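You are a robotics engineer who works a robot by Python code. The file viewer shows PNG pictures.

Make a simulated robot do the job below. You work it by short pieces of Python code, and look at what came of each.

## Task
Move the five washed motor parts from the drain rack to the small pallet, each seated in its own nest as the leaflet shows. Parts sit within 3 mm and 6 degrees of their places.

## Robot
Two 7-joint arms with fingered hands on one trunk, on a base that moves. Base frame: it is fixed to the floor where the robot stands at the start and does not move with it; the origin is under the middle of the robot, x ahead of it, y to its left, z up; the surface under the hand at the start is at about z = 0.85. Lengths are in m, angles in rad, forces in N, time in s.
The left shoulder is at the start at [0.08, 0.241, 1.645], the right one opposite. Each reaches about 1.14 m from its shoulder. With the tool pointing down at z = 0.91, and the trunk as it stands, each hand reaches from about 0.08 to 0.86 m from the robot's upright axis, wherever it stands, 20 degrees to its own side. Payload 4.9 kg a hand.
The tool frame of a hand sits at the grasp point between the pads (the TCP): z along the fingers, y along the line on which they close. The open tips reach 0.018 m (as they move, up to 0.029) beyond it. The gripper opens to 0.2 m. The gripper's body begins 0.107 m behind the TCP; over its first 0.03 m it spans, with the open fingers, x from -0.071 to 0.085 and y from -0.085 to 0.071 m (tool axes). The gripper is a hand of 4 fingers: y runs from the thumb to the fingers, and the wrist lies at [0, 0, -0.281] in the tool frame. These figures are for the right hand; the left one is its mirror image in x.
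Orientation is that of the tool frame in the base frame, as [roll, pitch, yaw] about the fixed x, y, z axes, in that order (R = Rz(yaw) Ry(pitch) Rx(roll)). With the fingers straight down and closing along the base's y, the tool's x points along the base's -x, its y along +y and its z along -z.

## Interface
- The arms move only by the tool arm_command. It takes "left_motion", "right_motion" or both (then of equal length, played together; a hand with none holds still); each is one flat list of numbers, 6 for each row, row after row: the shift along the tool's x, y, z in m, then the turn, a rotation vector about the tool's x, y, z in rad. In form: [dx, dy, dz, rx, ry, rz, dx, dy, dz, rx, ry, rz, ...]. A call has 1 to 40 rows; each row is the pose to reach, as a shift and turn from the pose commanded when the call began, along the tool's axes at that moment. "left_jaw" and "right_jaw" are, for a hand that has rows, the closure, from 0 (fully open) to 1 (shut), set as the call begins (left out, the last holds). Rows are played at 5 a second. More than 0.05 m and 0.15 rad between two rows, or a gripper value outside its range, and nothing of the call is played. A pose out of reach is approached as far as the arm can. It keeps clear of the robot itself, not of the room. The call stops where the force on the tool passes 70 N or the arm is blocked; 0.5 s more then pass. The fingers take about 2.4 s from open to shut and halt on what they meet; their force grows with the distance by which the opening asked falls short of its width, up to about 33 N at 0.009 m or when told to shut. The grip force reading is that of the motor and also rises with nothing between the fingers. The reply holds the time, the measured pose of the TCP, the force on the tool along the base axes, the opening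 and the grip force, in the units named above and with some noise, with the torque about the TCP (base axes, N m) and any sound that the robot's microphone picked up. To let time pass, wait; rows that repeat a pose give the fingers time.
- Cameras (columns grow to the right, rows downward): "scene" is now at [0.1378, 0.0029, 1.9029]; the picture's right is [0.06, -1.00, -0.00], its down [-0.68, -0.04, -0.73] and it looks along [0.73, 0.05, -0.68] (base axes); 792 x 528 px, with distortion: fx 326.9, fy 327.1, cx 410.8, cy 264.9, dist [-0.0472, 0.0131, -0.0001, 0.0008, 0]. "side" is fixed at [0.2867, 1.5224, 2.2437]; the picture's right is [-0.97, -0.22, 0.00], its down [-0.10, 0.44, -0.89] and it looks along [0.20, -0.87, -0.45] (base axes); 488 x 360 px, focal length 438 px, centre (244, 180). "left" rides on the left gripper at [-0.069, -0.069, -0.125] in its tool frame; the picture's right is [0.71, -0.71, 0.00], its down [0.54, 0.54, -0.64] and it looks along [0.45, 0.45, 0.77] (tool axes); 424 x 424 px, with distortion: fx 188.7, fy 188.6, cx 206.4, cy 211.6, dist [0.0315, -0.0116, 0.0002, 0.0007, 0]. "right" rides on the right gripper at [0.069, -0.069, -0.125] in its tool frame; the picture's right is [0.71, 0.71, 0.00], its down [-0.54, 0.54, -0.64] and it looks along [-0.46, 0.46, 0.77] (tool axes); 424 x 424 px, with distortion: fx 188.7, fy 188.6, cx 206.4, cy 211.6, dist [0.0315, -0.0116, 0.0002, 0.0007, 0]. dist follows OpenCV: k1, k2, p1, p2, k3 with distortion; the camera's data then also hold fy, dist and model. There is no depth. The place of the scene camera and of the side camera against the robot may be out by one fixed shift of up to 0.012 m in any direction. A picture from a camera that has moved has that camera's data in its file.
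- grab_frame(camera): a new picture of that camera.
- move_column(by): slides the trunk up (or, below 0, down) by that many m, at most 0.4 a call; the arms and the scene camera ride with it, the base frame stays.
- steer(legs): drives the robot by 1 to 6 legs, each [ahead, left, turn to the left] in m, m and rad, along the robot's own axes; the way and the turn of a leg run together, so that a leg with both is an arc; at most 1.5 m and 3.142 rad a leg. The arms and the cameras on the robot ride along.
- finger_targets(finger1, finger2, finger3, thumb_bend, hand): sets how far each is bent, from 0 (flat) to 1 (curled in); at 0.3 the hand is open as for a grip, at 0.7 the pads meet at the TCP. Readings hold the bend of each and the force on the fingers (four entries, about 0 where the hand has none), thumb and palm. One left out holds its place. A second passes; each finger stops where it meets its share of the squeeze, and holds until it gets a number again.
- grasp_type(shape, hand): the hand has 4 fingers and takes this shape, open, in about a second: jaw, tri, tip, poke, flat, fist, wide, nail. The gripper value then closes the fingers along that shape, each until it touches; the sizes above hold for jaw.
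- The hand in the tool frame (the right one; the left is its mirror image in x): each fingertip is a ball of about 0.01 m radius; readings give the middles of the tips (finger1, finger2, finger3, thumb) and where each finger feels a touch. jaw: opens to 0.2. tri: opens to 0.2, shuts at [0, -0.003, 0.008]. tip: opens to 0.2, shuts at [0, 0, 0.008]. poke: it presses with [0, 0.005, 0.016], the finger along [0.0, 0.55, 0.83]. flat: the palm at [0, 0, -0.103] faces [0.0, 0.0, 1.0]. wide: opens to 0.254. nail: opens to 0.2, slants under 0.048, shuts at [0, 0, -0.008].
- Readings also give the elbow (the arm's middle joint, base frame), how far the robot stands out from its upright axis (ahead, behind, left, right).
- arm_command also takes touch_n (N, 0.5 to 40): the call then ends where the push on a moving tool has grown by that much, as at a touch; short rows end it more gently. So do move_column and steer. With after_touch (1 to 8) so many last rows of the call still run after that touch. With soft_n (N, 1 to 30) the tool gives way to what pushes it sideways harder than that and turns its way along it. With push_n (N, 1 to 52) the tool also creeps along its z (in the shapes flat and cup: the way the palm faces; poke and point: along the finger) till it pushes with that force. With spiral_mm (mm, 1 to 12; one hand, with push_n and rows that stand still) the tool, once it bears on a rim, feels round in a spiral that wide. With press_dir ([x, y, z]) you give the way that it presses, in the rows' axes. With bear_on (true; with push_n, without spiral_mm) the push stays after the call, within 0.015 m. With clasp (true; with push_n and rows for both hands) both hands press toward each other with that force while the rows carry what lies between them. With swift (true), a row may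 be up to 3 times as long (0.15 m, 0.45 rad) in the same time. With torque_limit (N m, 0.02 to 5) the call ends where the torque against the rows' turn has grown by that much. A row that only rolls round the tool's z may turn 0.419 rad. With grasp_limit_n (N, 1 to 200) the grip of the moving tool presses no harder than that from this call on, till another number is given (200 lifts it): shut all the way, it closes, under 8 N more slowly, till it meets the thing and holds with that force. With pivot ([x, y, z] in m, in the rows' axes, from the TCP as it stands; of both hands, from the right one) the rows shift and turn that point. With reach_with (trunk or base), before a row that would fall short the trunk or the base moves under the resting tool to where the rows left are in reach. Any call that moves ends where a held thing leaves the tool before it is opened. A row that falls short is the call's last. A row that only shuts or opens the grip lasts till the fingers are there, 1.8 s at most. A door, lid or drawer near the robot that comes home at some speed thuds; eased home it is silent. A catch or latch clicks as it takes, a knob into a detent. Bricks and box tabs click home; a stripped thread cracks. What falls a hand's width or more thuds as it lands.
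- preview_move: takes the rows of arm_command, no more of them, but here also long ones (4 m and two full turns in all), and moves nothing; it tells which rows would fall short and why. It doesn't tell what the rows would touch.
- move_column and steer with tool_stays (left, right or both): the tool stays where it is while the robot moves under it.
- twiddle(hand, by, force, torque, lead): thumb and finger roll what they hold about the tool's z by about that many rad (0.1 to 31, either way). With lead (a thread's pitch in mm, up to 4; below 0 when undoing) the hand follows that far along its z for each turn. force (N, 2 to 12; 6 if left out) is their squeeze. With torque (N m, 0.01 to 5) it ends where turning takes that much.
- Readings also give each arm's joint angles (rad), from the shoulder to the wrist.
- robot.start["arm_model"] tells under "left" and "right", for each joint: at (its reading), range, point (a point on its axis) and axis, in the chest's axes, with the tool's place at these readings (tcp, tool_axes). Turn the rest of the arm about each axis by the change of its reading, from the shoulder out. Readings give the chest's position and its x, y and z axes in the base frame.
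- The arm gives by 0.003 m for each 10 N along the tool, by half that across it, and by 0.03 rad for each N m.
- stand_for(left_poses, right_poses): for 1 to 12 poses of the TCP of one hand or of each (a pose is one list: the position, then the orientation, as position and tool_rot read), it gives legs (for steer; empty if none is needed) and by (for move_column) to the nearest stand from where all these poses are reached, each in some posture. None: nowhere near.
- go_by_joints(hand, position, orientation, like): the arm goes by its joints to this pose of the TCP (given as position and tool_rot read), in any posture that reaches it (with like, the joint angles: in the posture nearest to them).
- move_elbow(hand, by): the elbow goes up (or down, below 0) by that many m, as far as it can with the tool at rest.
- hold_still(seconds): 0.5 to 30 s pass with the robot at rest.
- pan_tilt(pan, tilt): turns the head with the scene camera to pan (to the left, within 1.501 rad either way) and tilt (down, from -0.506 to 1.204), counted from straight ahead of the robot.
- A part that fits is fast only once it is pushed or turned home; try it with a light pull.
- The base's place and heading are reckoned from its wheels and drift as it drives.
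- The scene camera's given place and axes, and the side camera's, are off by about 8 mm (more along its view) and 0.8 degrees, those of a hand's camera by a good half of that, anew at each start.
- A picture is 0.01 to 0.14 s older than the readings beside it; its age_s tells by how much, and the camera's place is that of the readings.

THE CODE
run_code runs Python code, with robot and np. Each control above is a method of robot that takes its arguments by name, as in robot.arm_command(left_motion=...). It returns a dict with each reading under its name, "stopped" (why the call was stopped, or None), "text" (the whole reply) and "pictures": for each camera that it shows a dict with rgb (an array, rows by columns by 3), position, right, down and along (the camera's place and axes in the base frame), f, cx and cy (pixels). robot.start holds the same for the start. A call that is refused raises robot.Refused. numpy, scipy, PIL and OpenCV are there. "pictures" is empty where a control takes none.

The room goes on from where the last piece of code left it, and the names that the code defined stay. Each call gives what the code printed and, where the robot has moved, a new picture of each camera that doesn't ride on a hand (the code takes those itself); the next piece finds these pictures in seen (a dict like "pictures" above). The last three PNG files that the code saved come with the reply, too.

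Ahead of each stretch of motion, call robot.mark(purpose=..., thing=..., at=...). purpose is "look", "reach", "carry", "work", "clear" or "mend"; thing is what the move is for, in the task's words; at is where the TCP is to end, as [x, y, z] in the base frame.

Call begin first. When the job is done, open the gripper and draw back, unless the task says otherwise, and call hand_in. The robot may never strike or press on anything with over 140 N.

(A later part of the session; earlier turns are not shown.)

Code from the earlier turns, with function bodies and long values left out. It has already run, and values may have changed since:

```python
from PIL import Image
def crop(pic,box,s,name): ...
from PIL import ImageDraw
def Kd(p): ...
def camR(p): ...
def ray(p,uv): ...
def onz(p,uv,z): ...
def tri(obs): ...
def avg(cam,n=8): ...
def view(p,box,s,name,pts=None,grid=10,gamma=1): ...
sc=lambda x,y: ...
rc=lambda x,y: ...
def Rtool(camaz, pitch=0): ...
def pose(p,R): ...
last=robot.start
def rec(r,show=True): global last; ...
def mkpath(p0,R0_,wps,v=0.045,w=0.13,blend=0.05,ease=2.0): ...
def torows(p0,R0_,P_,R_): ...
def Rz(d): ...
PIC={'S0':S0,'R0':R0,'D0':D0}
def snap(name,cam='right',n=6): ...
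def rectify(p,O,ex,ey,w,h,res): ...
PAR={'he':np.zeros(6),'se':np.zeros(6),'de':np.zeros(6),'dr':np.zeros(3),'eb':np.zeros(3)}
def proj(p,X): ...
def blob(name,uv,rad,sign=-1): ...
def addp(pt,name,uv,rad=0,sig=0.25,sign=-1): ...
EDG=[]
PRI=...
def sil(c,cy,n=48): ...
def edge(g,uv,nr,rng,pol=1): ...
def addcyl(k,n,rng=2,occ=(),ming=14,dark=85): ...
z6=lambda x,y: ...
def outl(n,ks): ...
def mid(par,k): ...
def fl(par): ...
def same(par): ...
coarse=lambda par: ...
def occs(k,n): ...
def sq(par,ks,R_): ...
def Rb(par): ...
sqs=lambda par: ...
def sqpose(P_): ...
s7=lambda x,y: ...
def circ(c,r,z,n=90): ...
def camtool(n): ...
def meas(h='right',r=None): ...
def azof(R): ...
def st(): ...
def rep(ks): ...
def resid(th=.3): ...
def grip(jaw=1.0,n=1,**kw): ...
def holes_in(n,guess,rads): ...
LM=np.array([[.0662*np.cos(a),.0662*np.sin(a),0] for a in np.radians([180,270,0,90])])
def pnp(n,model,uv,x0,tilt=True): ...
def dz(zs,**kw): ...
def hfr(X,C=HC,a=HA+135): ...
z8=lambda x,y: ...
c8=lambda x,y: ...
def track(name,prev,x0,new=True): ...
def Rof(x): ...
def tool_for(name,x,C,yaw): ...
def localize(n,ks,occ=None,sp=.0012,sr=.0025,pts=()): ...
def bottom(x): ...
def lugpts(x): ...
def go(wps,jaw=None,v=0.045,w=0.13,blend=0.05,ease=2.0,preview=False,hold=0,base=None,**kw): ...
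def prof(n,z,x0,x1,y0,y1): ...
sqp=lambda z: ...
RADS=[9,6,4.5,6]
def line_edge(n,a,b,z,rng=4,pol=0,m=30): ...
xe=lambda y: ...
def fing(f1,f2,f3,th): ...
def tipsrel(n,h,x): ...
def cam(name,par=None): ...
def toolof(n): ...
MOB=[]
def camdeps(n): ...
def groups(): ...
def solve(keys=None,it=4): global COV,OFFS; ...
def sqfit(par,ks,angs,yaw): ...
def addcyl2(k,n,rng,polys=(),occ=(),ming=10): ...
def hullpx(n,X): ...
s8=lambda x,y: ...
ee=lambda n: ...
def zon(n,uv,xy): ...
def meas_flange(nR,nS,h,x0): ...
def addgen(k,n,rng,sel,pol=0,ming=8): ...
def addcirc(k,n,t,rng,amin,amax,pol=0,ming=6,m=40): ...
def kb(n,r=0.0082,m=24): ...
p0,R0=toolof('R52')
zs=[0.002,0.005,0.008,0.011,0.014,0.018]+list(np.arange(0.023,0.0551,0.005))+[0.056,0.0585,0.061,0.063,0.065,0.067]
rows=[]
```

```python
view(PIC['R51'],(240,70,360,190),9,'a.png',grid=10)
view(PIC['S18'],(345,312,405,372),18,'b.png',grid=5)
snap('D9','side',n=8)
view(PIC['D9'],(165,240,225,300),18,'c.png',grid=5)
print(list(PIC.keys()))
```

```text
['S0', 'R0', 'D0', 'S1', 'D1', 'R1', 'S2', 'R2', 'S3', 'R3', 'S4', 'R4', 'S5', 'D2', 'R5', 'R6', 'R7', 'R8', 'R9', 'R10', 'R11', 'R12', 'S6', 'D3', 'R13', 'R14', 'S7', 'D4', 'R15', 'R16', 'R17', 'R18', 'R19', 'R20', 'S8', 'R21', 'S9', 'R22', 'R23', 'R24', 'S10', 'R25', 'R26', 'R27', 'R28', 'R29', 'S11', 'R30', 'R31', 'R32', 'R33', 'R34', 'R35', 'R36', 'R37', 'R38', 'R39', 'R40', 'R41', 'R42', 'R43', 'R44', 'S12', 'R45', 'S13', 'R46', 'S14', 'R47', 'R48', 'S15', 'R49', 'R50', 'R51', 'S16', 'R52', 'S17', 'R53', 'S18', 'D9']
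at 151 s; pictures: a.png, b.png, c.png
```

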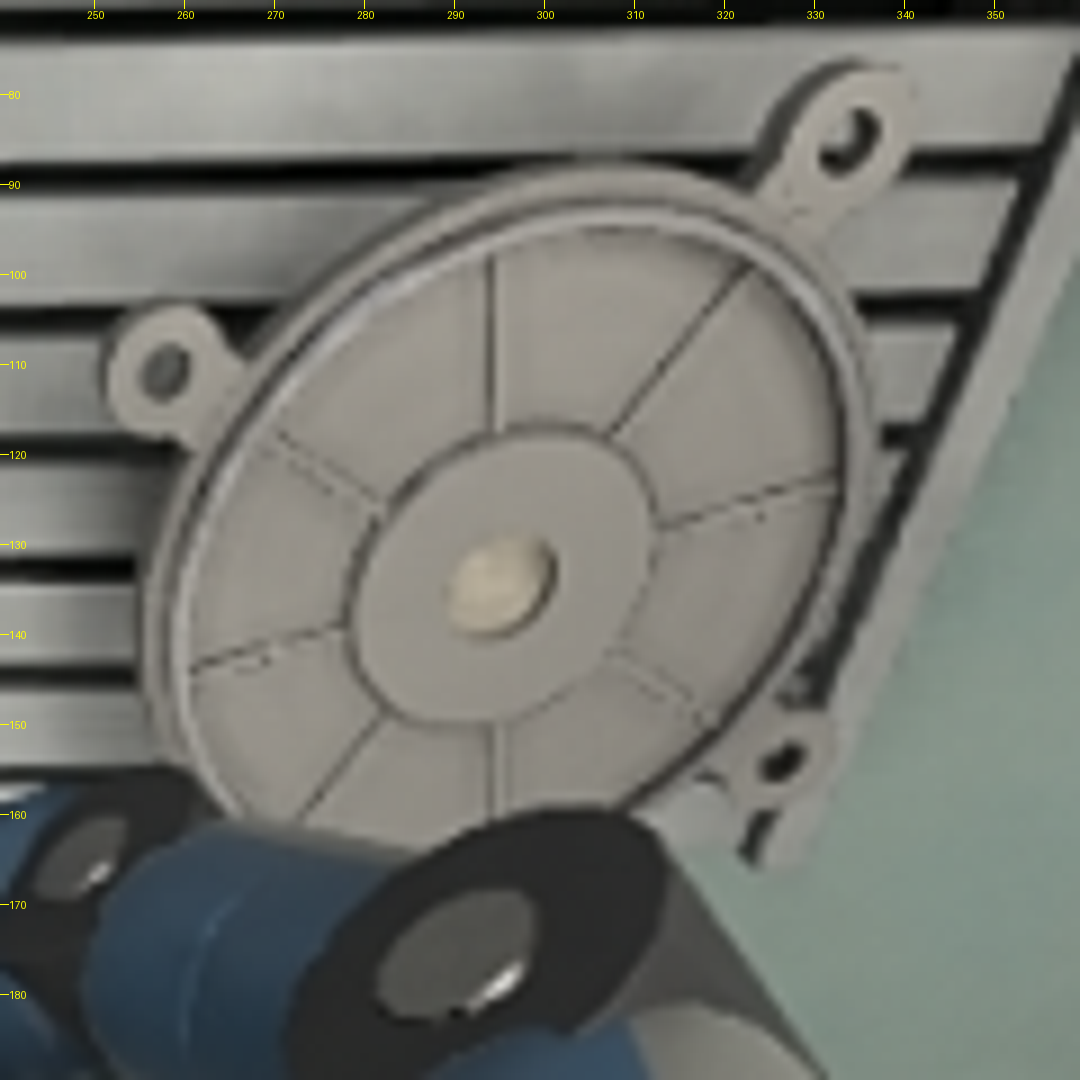

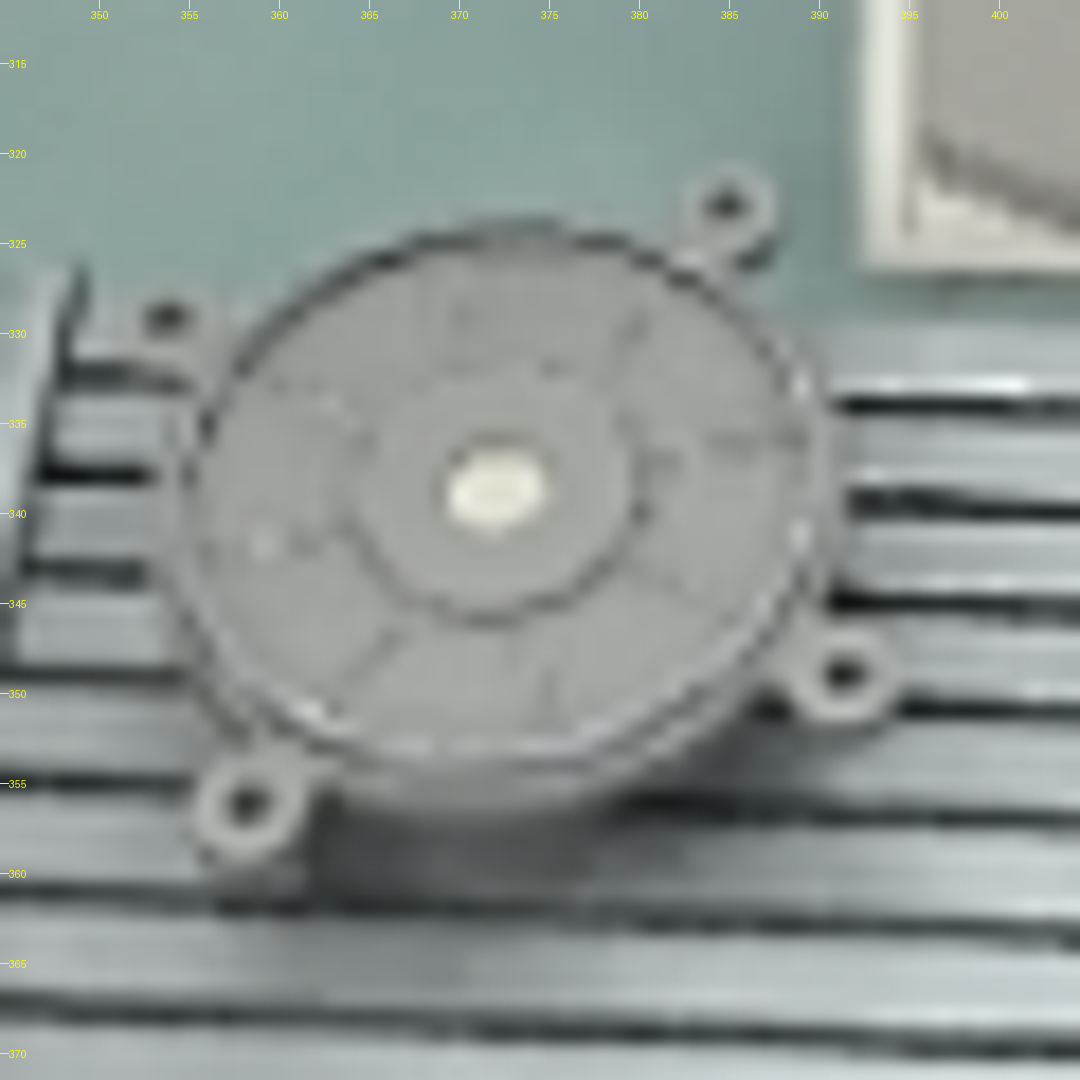

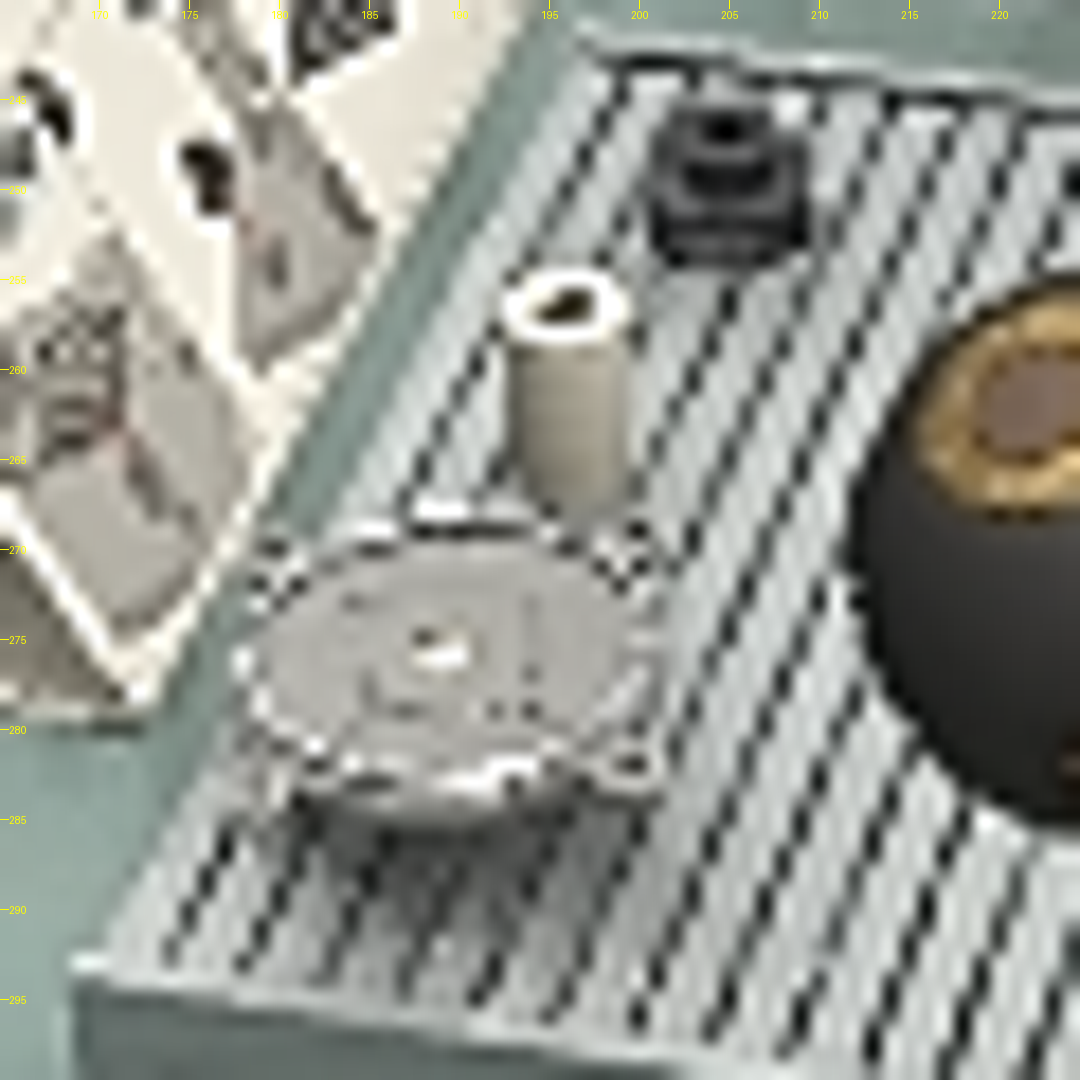

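```python
C=np.array([0.877,0.025,0.925])
for n in PIC:
    if n[0]!='R': continue
    c=cam(n);d=C-c['position'];
    if d@c['along']<0.05: continue
    uv=proj(c,C[None])[0]
    if -20<uv[0]<444 and -20<uv[1]<444: print(n,np.round(uv),'rng %.3f'%np.linalg.norm(d),'el %.0f'%np.degrees(np.arcsin(-d[2]/np.linalg.norm(d))),'az %.0f'%np.degrees(np.arctan2(d[1],d[0])))
```

```text
R0 [241. 263.] rng 0.794 el 34 az 58
R1 [306. 256.] rng 0.829 el 32 az 78
R2 [329. 304.] rng 0.749 el 21 az 78
R4 [246. 221.] rng 0.401 el 46 az 1
R5 [167. 262.] rng 0.335 el 35 az 15
R6 [169. 264.] rng 0.333 el 33 az 16
R7 [169. 264.] rng 0.332 el 34 az 16
R8 [171. 242.] rng 0.361 el 40 az 16
R9 [168. 280.] rng 0.318 el 29 az 16
R10 [168. 278.] rng 0.320 el 30 az 16
R11 [168. 278.] rng 0.319 el 30 az 16
R12 [169. 274.] rng 0.323 el 31 az 16
R13 [169. 272.] rng 0.325 el 31 az 15
R14 [169. 272.] rng 0.325 el 31 az 16
R15 [170. 273.] rng 0.323 el 31 az 16
R16 [254. 267.] rng 0.332 el 32 az -3
R17 [254. 268.] rng 0.332 el 32 az -3
R18 [251. 256.] rng 0.345 el 36 az -3
R19 [328. 293.] rng 0.666 el 23 az 79
R20 [337. 317.] rng 0.642 el 18 az 79
R21 [341. 323.] rng 0.639 el 16 az 79
R22 [341. 323.] rng 0.639 el 17 az 78
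R23 [341. 322.] rng 0.639 el 17 az 79
R24 [262. 306.] rng 0.370 el 23 az 53
R25 [246. 319.] rng 0.326 el 20 az 48
R26 [245. 317.] rng 0.321 el 20 az 48
R27 [244. 317.] rng 0.321 el 20 az 47
R28 [242. 307.] rng 0.328 el 23 az 47
R29 [268. 289.] rng 0.329 el 27 az 44
R30 [273. 313.] rng 0.313 el 20 az 43
R31 [273. 315.] rng 0.312 el 20 az 43
R32 [274. 315.] rng 0.313 el 20 az 43
R33 [242. 308.] rng 0.327 el 23 az 47
R34 [175. 330.] rng 0.401 el 18 az 38
R35 [170. 317.] rng 0.430 el 18 az 35
R36 [168. 327.] rng 0.426 el 16 az 35
R37 [166. 338.] rng 0.421 el 13 az 34
R38 [167. 339.] rng 0.420 el 14 az 35
R39 [167. 338.] rng 0.421 el 14 az 34
R40 [166. 337.] rng 0.420 el 14 az 34
R41 [166. 337.] rng 0.420 el 14 az 34
R42 [167. 337.] rng 0.420 el 14 az 35
R43 [166. 334.] rng 0.422 el 15 az 34
R44 [376. 362.] rng 0.865 el 8 az 82
R45 [373. 363.] rng 0.865 el 7 az 82
R46 [375. 371.] rng 0.864 el 6 az 82
R47 [375. 371.] rng 0.864 el 6 az 82
R48 [298. 136.] rng 0.319 el 60 az 55
R49 [321. 159.] rng 0.260 el 52 az 55
R50 [319. 158.] rng 0.260 el 52 az 55
R51 [293. 133.] rng 0.332 el 61 az 55
R52 [329. 314.] rng 0.768 el 19 az 67
R53 [340. 338.] rng 0.748 el 15 az 67
at 151 s; pictures: none, as the robot has not moved
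```

```python
def crops(ns,C,w,h,s,file,ptsf=None,gamma=1,cols=2):
    ims=[]
    for n in ns:
        uv=proj(cam(n),np.array(C)[None])[0].round().astype(int);box=(uv[0]-w,uv[1]-h,uv[0]+w,uv[1]+h)
        view(PIC[n],box,s,'t.png',pts=ptsf(n) if ptsf else None,gamma=gamma);im=Image.open('t.png').copy();ImageDraw.Draw(im).text((30,30),n,fill=(255,0,0));ims.append(im)
    W,H=ims[0].size;o=Image.new('RGB',(W*cols,H*((len(ims)+cols-1)//cols)))
    for i,im in enumerate(ims): o.paste(im,(W*(i%cols),H*(i//cols)))
    o.save(file)
crops(['R25','R28','R30','R34','R37','R16'],C,50,34,7,'a.png')
```

```text
at 151 s; pictures: t.png, a.png
```

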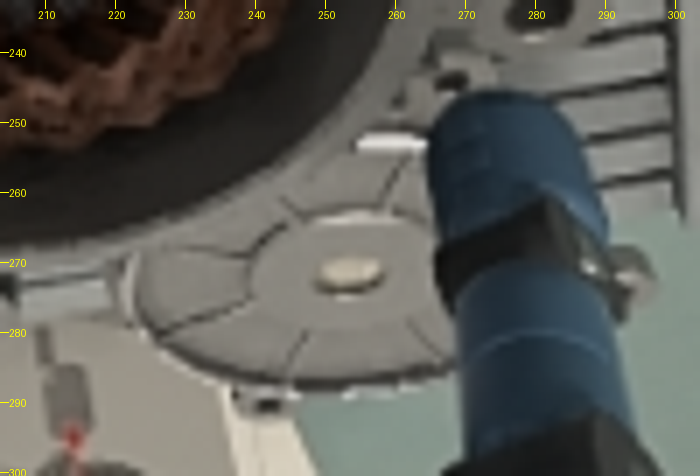

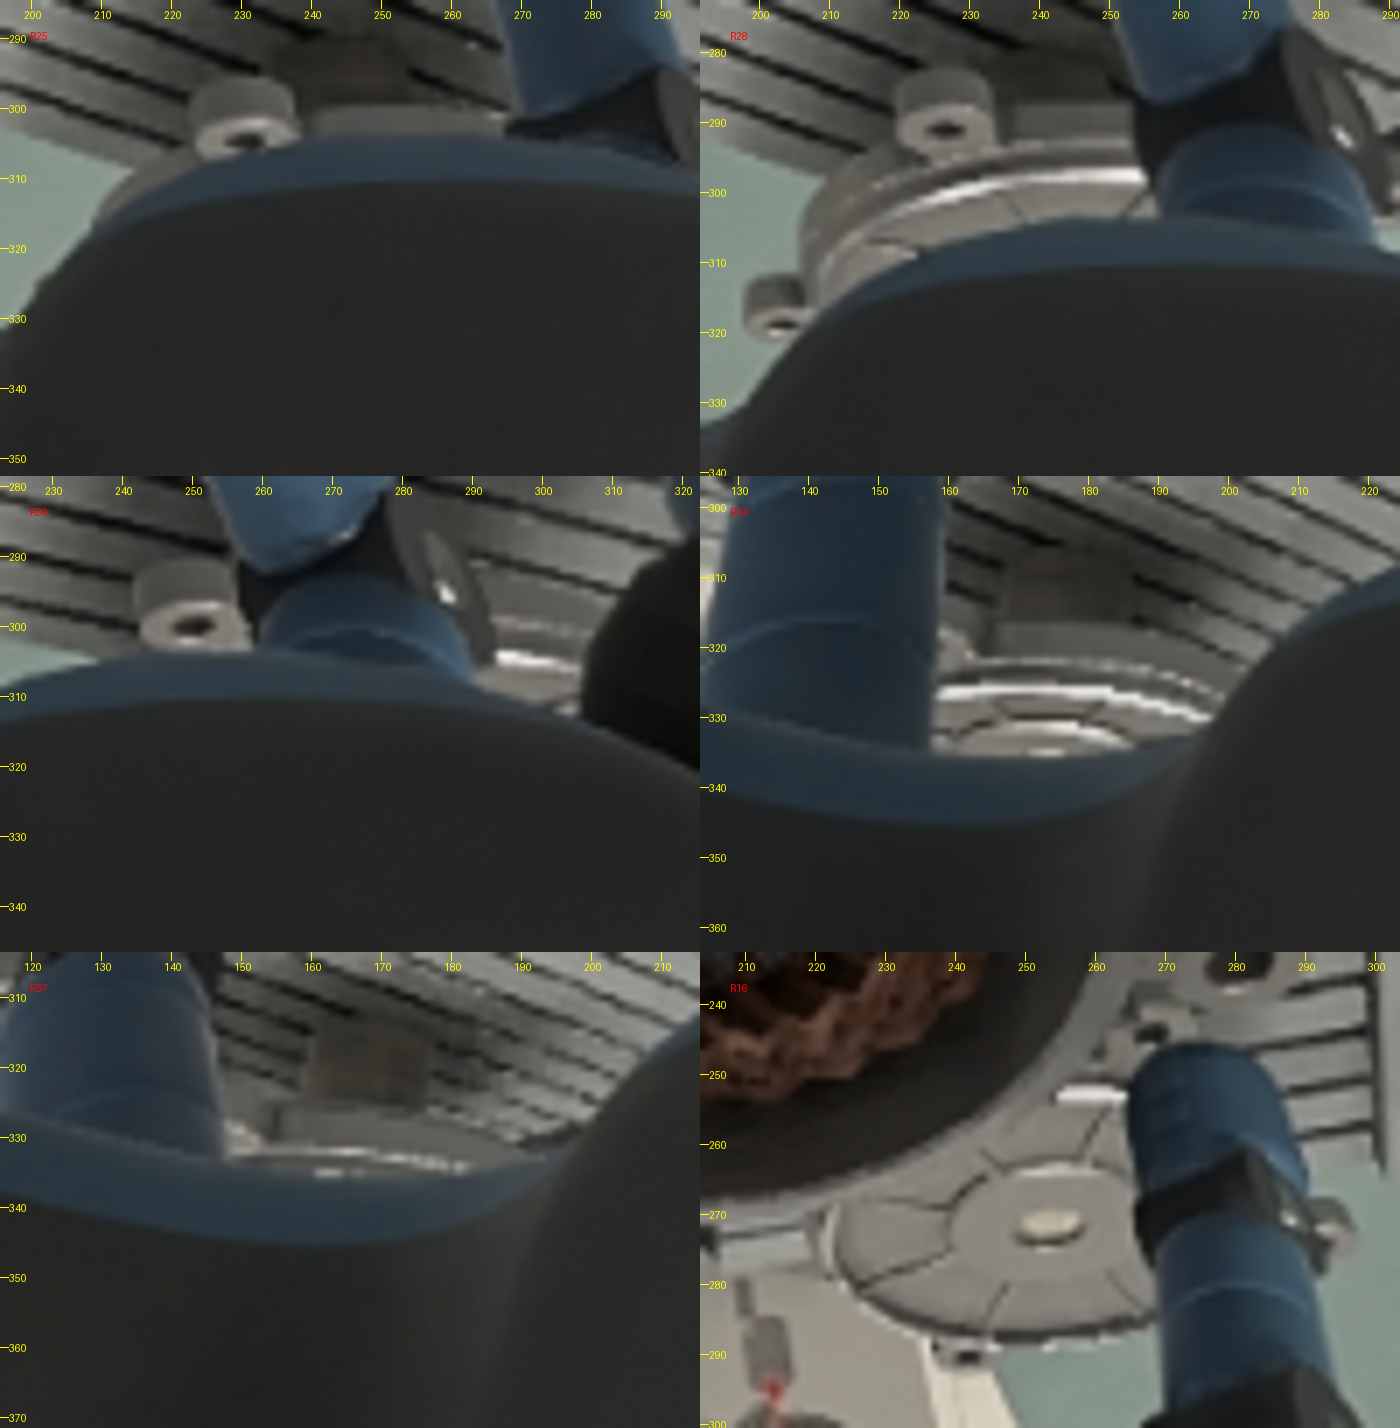

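```python
print(LM,RADS)
hs=holes_in('S18',np.array([[358.2,356.2],[391.3,349],[384.9,322.8],[353.8,329.1]]),[2.2]*4);print(hs)
hr=np.array([[333.6,85.2],[257.9,110.7],[326.4,154.2]])
PAR['xc']=np.array([0.877,0.025,0.932,np.radians(-27.2),0,0])
MOB.append(('xc','S18',LM,hs,.25));MOB.append(('xc','R51',LM[[0,1,3]],hr,.5))
for c in ['CS','PD']: addcyl2(c,'S18',1.3)
camdeps('S18');camdeps('R51')
sd=solve(['xc','@S18','@R51'],4);x=PAR['xc'];print(x,np.degrees(x[3]),sd['xc'],PAR['@R51'])
def covpts(n,x=None):
    x=PAR['xc'] if x is None else x
    a=np.linspace(0,2*np.pi,72);c=np.c_[np.cos(a),np.sin(a),0*a]
    M=np.r_[c*0.055,c*0.055+[0,0,-0.010],LM,np.zeros((1,3))]
    return proj(cam(n),M@Rof(x).T+x[:3])
crops(['R51','R48','R28','R34'],C,55,55,6,'a.png',covpts)
```

```text
[[-0.0662  0.      0.    ]
 [-0.     -0.0662  0.    ]
 [ 0.0662  0.      0.    ]
 [ 0.      0.0662  0.    ]] [9, 6, 4.5, 6]
[[358.2737 356.1648]
 [391.3849 348.9875]
 [384.9044 322.9534]
 [353.8124 329.1386]]
rms 0.226 n=117
[ 0.8771  0.024   0.9303 -0.4745  0.0071 -0.0047] -27.18436779074302 [0.0011 0.0007 0.0017 0.005  0.0133 0.0116] [-0.0001 -0.0006 -0.0002 -0.0011  0.0002 -0.0001]
at 151 s; pictures: t.png, a.png
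```

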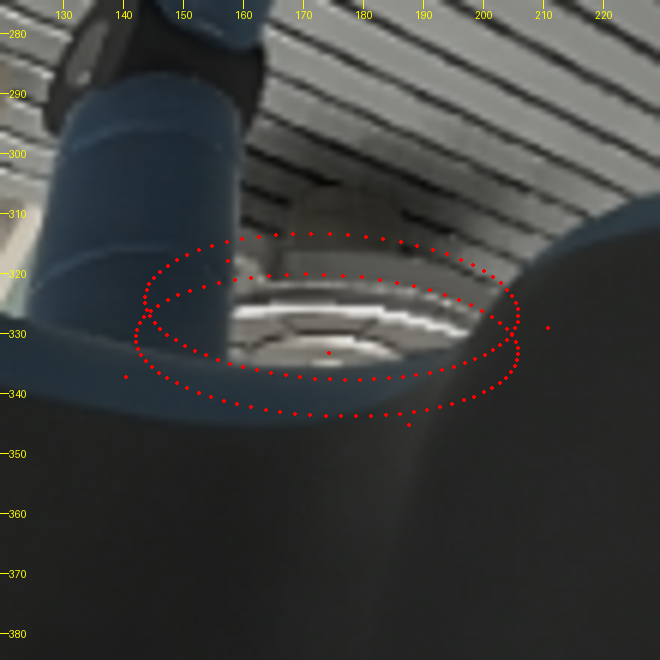

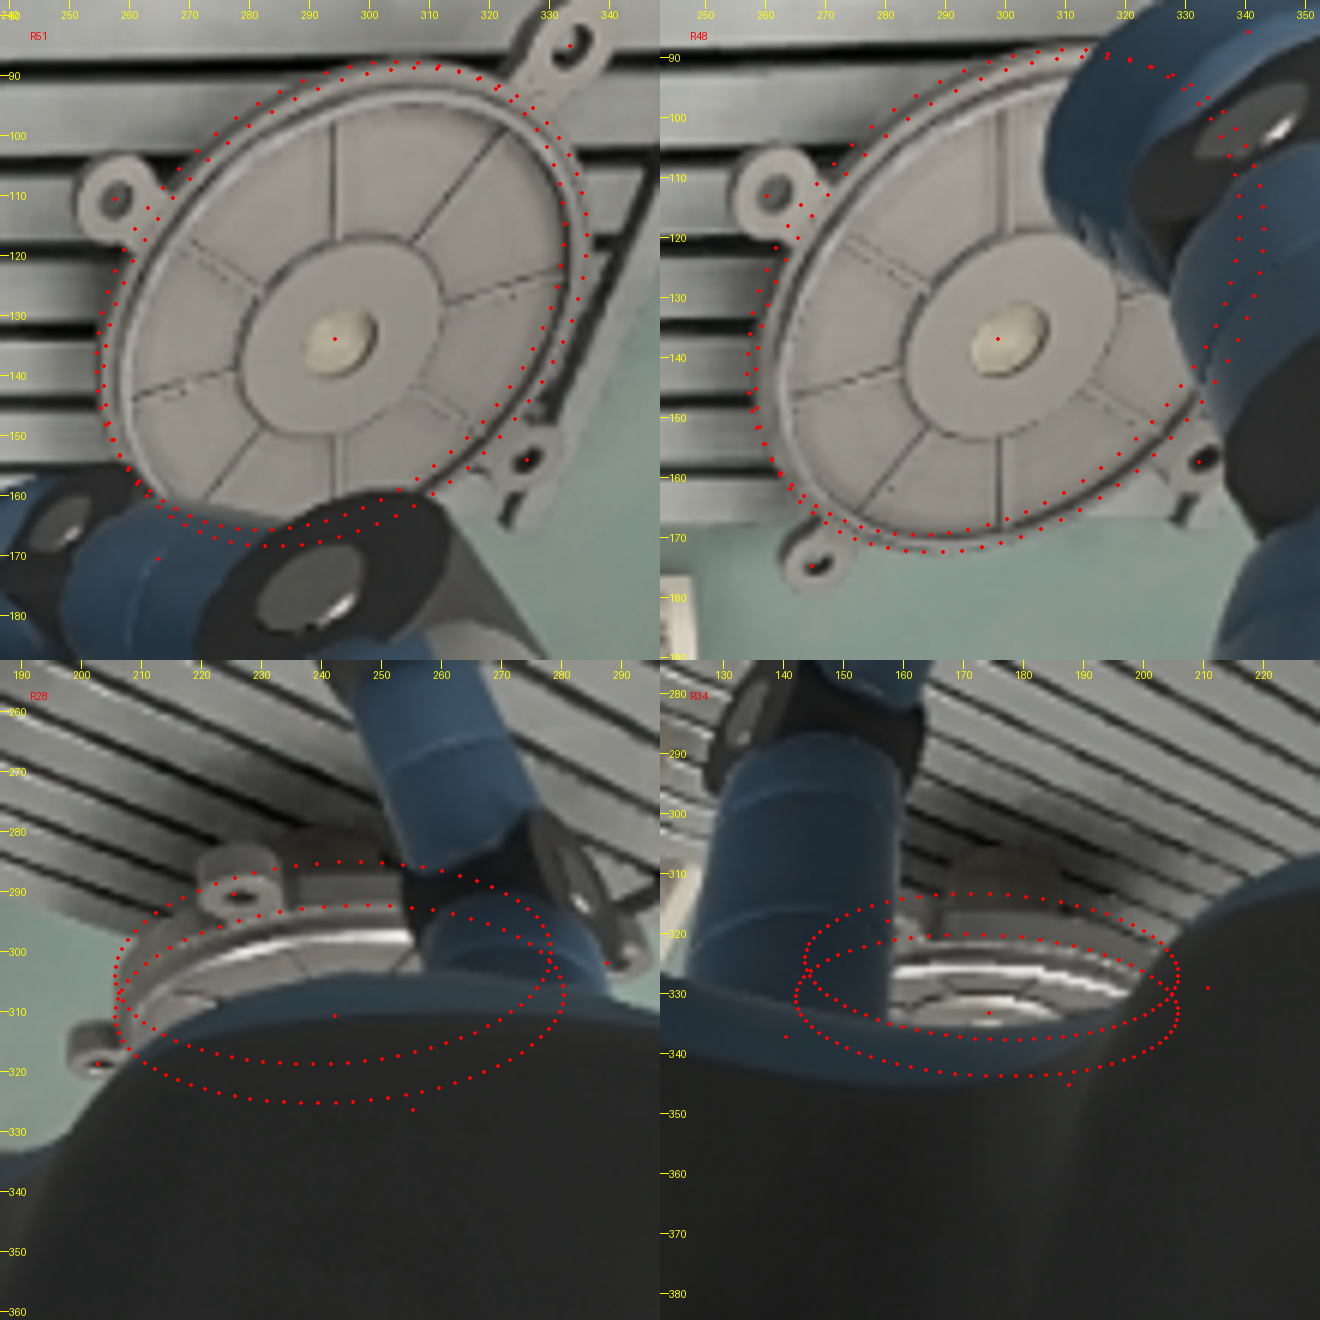

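```python
robot.mark(purpose='clear',thing='rotor',at=[0.6778,-0.5845,1.118])
p0,R0=meas()
P_,R_=mkpath(p0,R0,[((0.678,-0.5845,1.118),Rtool(216))],v=0.04,ease=2)
rows=torows(p0,R0,P_,R_)
rows=np.r_[np.array([[0,0,0.0015,0,0,0],[0,0,0.002,0,0,0],[0,0,0.002,0,0,0]]),rows]
rec(robot.arm_command(right_motion=rows.ravel().tolist(),right_jaw=0.3))
st()
robot.mark(purpose='reach',thing='round end cover',at=[0.877,0.024,0.933])
wps=[((0.71,-0.38,1.11),Rtool(225)),((0.877,0.024,1.03),Rtool(242.8)),((0.877,0.024,0.975),Rtool(242.8))]
if last['stopped'] is None and last['right_position'][2]>1.10:
    go(wps,v=0.045,blend=0.08,ease=2.5,hold=1)
    st();snap('R54',n=4);snap('S19','scene',n=6)
    view(PIC['R54'],(0,0,424,424),2.5,'a.png',grid=20,pts=covpts('R54'))
```

```text
t 153.5 stop None | p [0.6787, -0.5845, 1.1176] rot [-3.139, 0.001, 2.979] F [-0.6, 0.0, -0.1] M [0.02, 0.0, 0.03] w 0.1385 g 0.0 ff [0.0, 0.0, 0.0, 0.1, 0.1, 0.0]
   >> right joints allow a turn about the tool's z of: [3.665, -2.269]
tool [ 0.6796 -0.5861  1.1185] camaz 215.73 zaxis [ 0.002 -0.001 -1.   ]
t 158.4 stop None | p [0.8757, 0.0255, 0.9768] rot [3.134, -0.004, -2.83] F [0.2, -0.5, 0.6] M [0.0, 0.01, -0.02] w 0.1385 g 0.1 ff [0.1, 0.0, 0.0, 0.0, 0.1, 0.1]
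   >> right joints allow a turn about the tool's z of: [3.665, -2.269]
tool [0.8729 0.0251 0.9773] camaz 242.83 zaxis [-0.0051  0.0045 -1.    ]
at 158 s; pictures: scene, side, a.png
```

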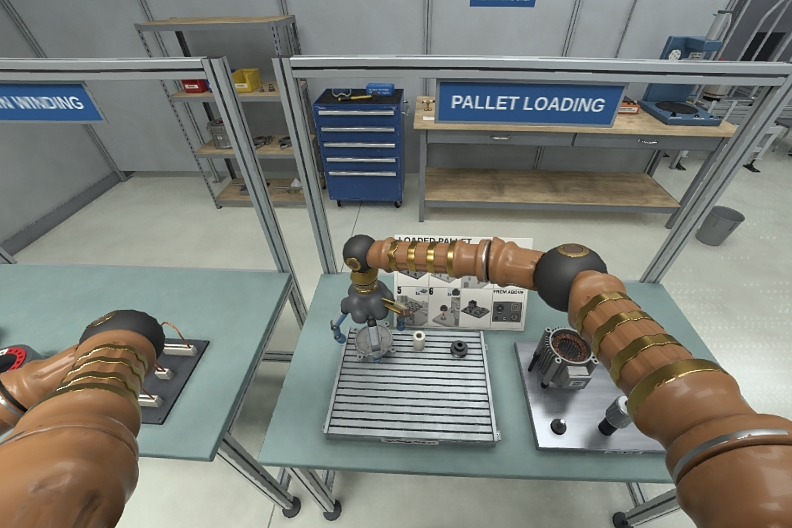

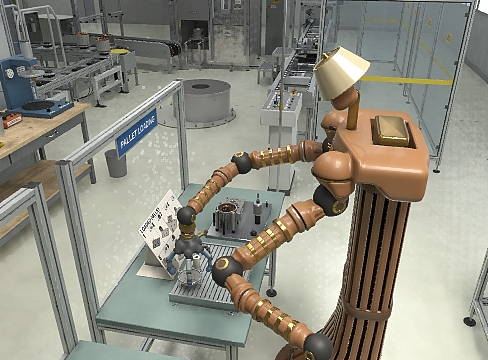

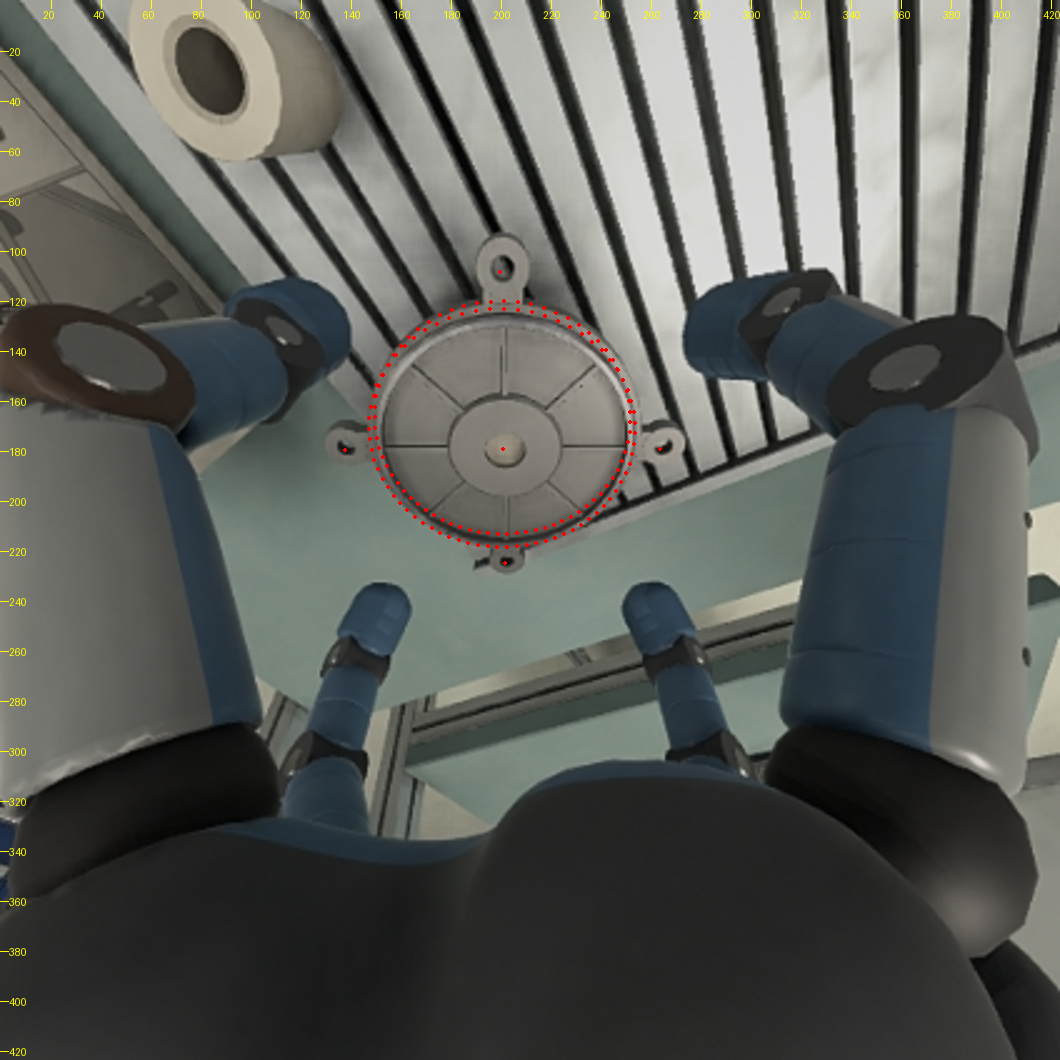

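```python
h=np.array([[264,177.5],[200.3,106.3],[137.5,178],[202,224.5]])
def cpts(n,h,w=14,s=14,file='a.png',pts=None,gamma=1):
    ims=[]
    for u,v in np.round(h).astype(int):
        view(PIC[n],(u-w,v-w,u+w,v+w),s,'/tmp/t.png',pts=h if pts is None else pts,grid=5,gamma=gamma);ims.append(Image.open('/tmp/t.png').copy())
    W=ims[0].width;o=Image.new('RGB',(W*2,W*((len(ims)+1)//2)))
    for i,im in enumerate(ims): o.paste(im,(W*(i%2),W*(i//2)))
    o.save(file)
def ringpts(n,x,rs=(0.0042,0.0095),dzs=(0,0)):
    a=np.linspace(0,2*np.pi,24,endpoint=False);c=np.c_[np.cos(a),np.sin(a),0*a]
    M=np.concatenate([l+c*r+[0,0,d] for l in LM for r,d in zip(rs,dzs)]);return proj(cam(n),M@Rof(x).T+x[:3])
x,e=pnp('R54',LM,h,PAR['xc']);print(x,np.degrees(x[3]),e)
cpts('R54',h,w=16,s=16,pts=ringpts('R54',x))
tp,tR=toolof('R54');print(x[:3]-tp)
```

```text
[ 0.876   0.0232  0.9297 -0.4774  0.0194 -0.021 ] -27.351041224713434 0.1622766199832597
[ 0.0032 -0.0019 -0.0476]
at 158 s; pictures: t.png, a.png
```

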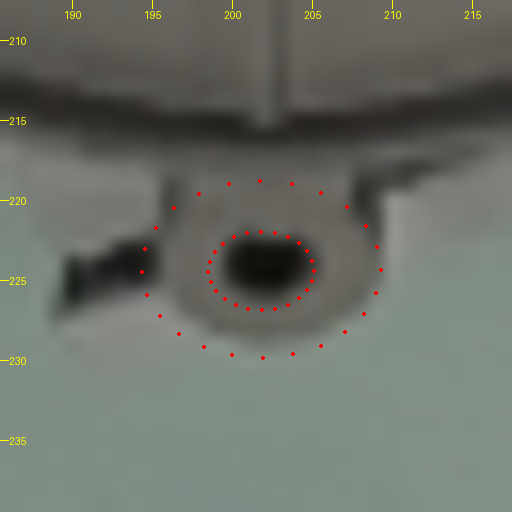

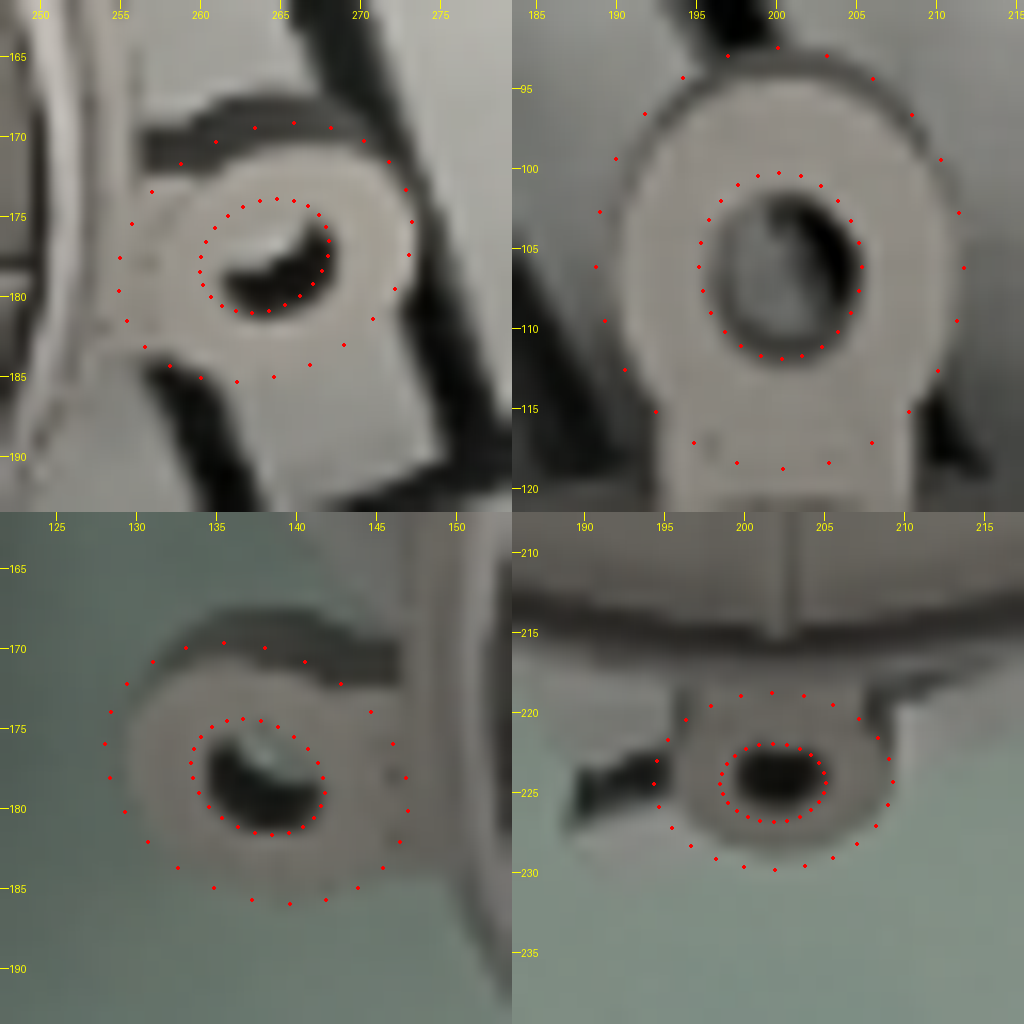

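```python
h=np.array([[264.5,178.1],[200.5,106.8],[138,178.3],[202.1,224.0]])
x,e=pnp('R54',LM,h,x);print(x,np.degrees(x[3]),e)
x2,e=pnp('R54',LM,h,x,tilt=False);print(x2,np.degrees(x2[3]),e)
tp,tR=toolof('R54')
go([((x2[0],x2[1],x2[2]+0.002),Rtool(242.7))],base=(tp,tR),jaw=0.35,v=0.012,ease=2,hold=1,touch_n=8)
st();snap('R55',n=4)
view(PIC['R55'],(80,70,340,290),4,'a.png',grid=20,pts=covpts('R55',x2))
```

```text
[ 0.8759  0.0234  0.9302 -0.4762  0.0044 -0.0037] -27.283871170246748 0.05305785817459707
[ 0.8758  0.0233  0.9304 -0.476   0.     -0.    ] -27.27285655595218 0.1086177726059816
t 161.0 stop None | p [0.8759, 0.0252, 0.9317] rot [3.138, 0.004, -2.831] F [0.4, 0.3, 0.3] M [0.02, -0.01, 0.04] w 0.129 g 0.2 ff [0.1, 0.0, 0.0, 0.0, 0.1, 0.0]
   >> right joints allow a turn about the tool's z of: [4.014, -2.269]
tool [0.8756 0.0248 0.9321] camaz 242.81 zaxis [ 0.0017  0.0046 -1.    ]
at 161 s; pictures: scene, side, a.png
```

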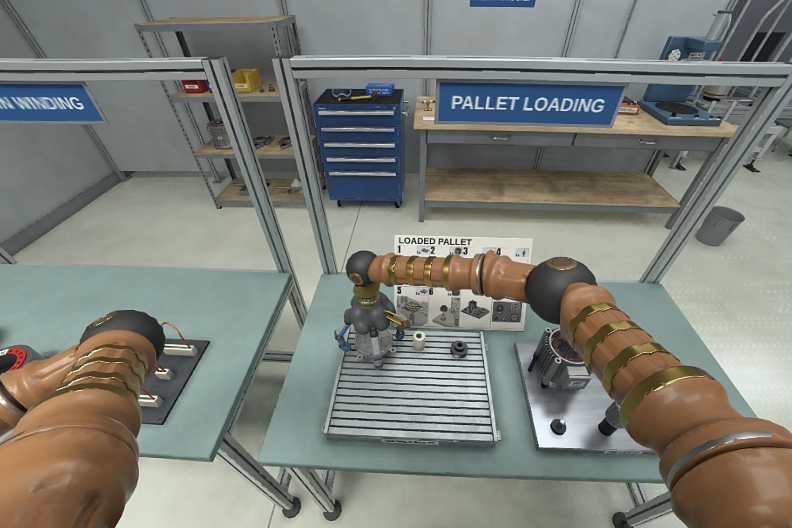

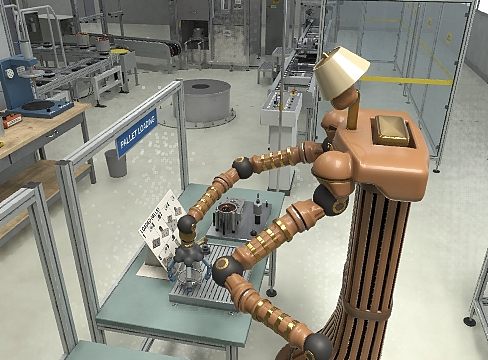

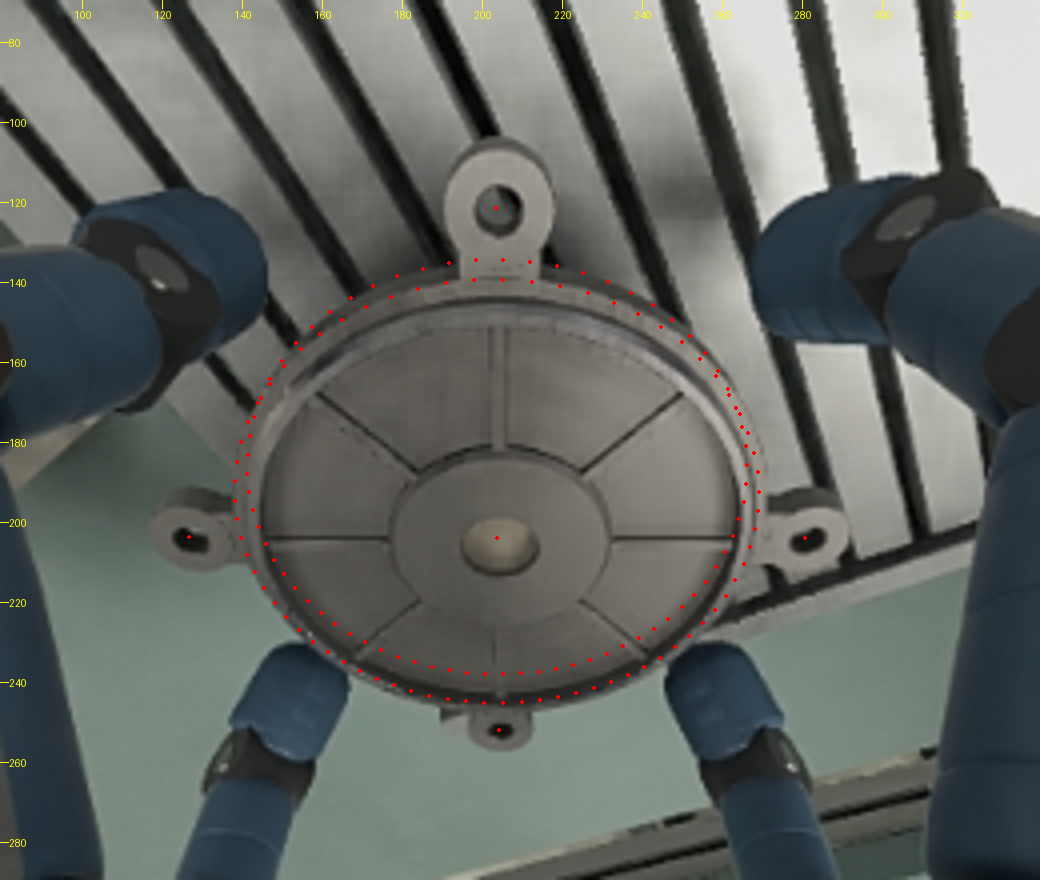

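```python
grip(1.0,n=2,grasp_limit_n=20)
print(last['right_fingertips'],last['right_bend'])
st();snap('R56',n=4)
h=np.array([[281.5,204],[204,122],[127,204],[204.5,252]])
view(PIC['R56'],(80,70,340,290),4,'a.png',grid=20,pts=covpts('R56',x2))
```

```text
t 163.4 stop None | p [0.8757, 0.0248, 0.932] rot [3.138, 0.004, -2.832] F [1.0, 0.1, -0.6] M [-0.03, -0.01, -0.01] w 0.1039 g 20.6 ff [17.2, 17.0, 17.7, 0.0, 17.8, 0.1]
   >> right joints allow a turn about the tool's z of: [4.014, -2.269]
[[0.0603, 0.0004, 0.0075], [0.0, 0.0605, 0.008], [-0.0626, -0.0004, 0.0075], [-0.0001, -0.0622, 0.0077]] [0.5, 0.5, 0.49, 0.49]
tool [0.8754 0.0244 0.9324] camaz 242.78 zaxis [ 0.0017  0.0047 -1.    ]
at 163 s; pictures: scene, side, a.png
```

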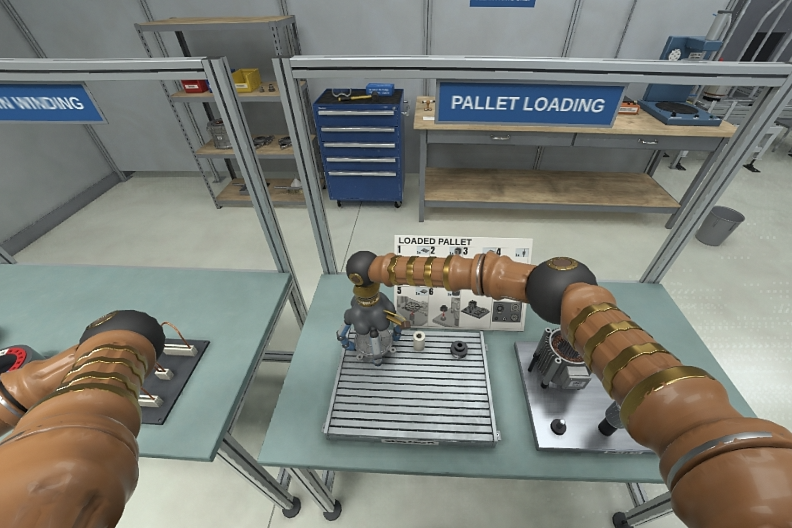

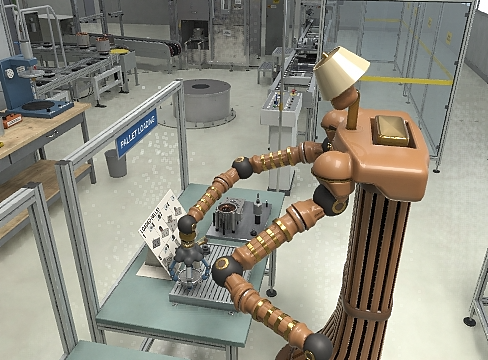

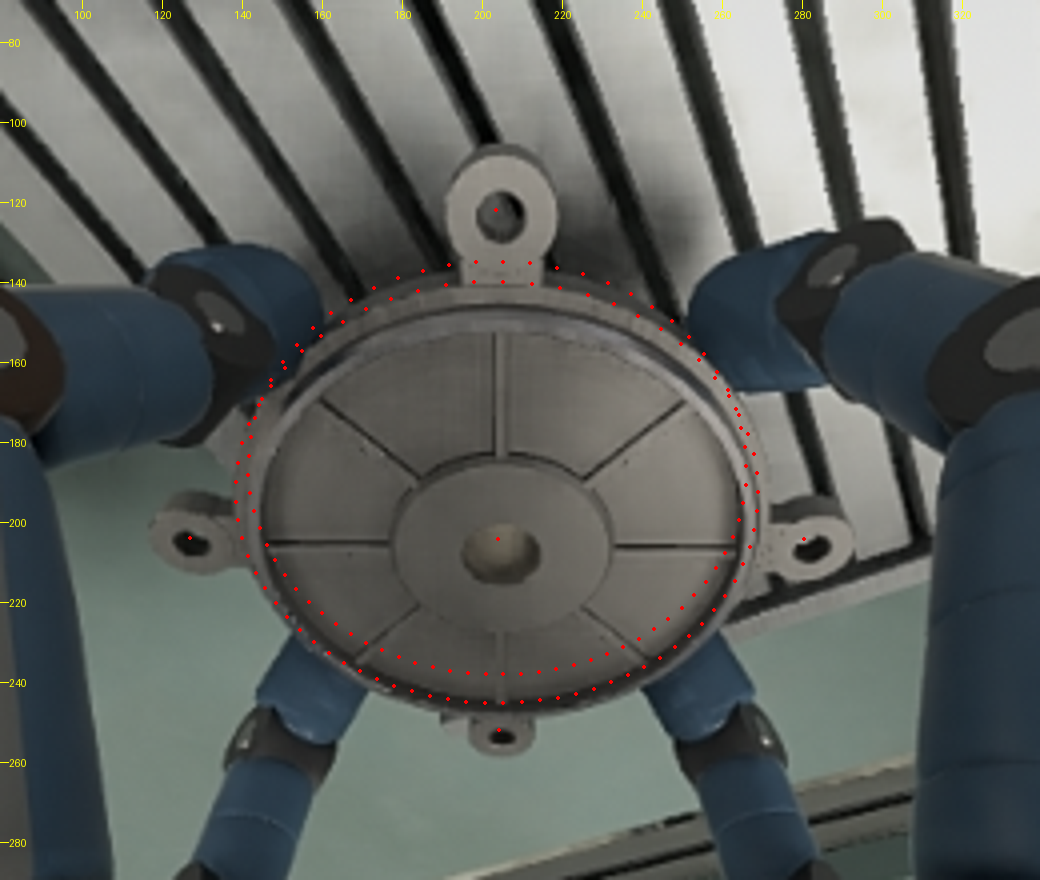

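```python
robot.mark(purpose='carry',thing='round end cover',at=[0.7075,-0.729,0.912])
dz([0.002,0.007,0.015,0.026,0.038,0.047,0.05])
print(last['right_fingertips'],last['right_bend'])
st();snap('R57',n=4);snap('S20','scene',n=6)
view(PIC['R57'],(80,70,340,290),4,'a.png',grid=20)
view(PIC['S20'],(335,280,415,370),11,'b.png',grid=10)
```

```text
t 166.1 stop None | p [0.8775, 0.026, 0.9824] rot [-3.138, 0.001, -2.831] F [-0.7, -0.9, -2.3] M [0.04, -0.03, -0.02] w 0.1039 g 20.1 ff [16.5, 17.4, 17.8, 0.1, 17.7, 0.1]
   >> right joints allow a turn about the tool's z of: [3.665, -2.269]
[[0.0592, 0.0006, 0.0078], [0.0, 0.0605, 0.008], [-0.0626, -0.0004, 0.0075], [-0.0001, -0.0622, 0.0077]] [0.5, 0.5, 0.49, 0.49]
tool [0.8754 0.0238 0.9818] camaz 242.81 zaxis [ 0.0014 -0.004  -1.    ]
at 166 s; pictures: scene, side, a.png, b.png
```

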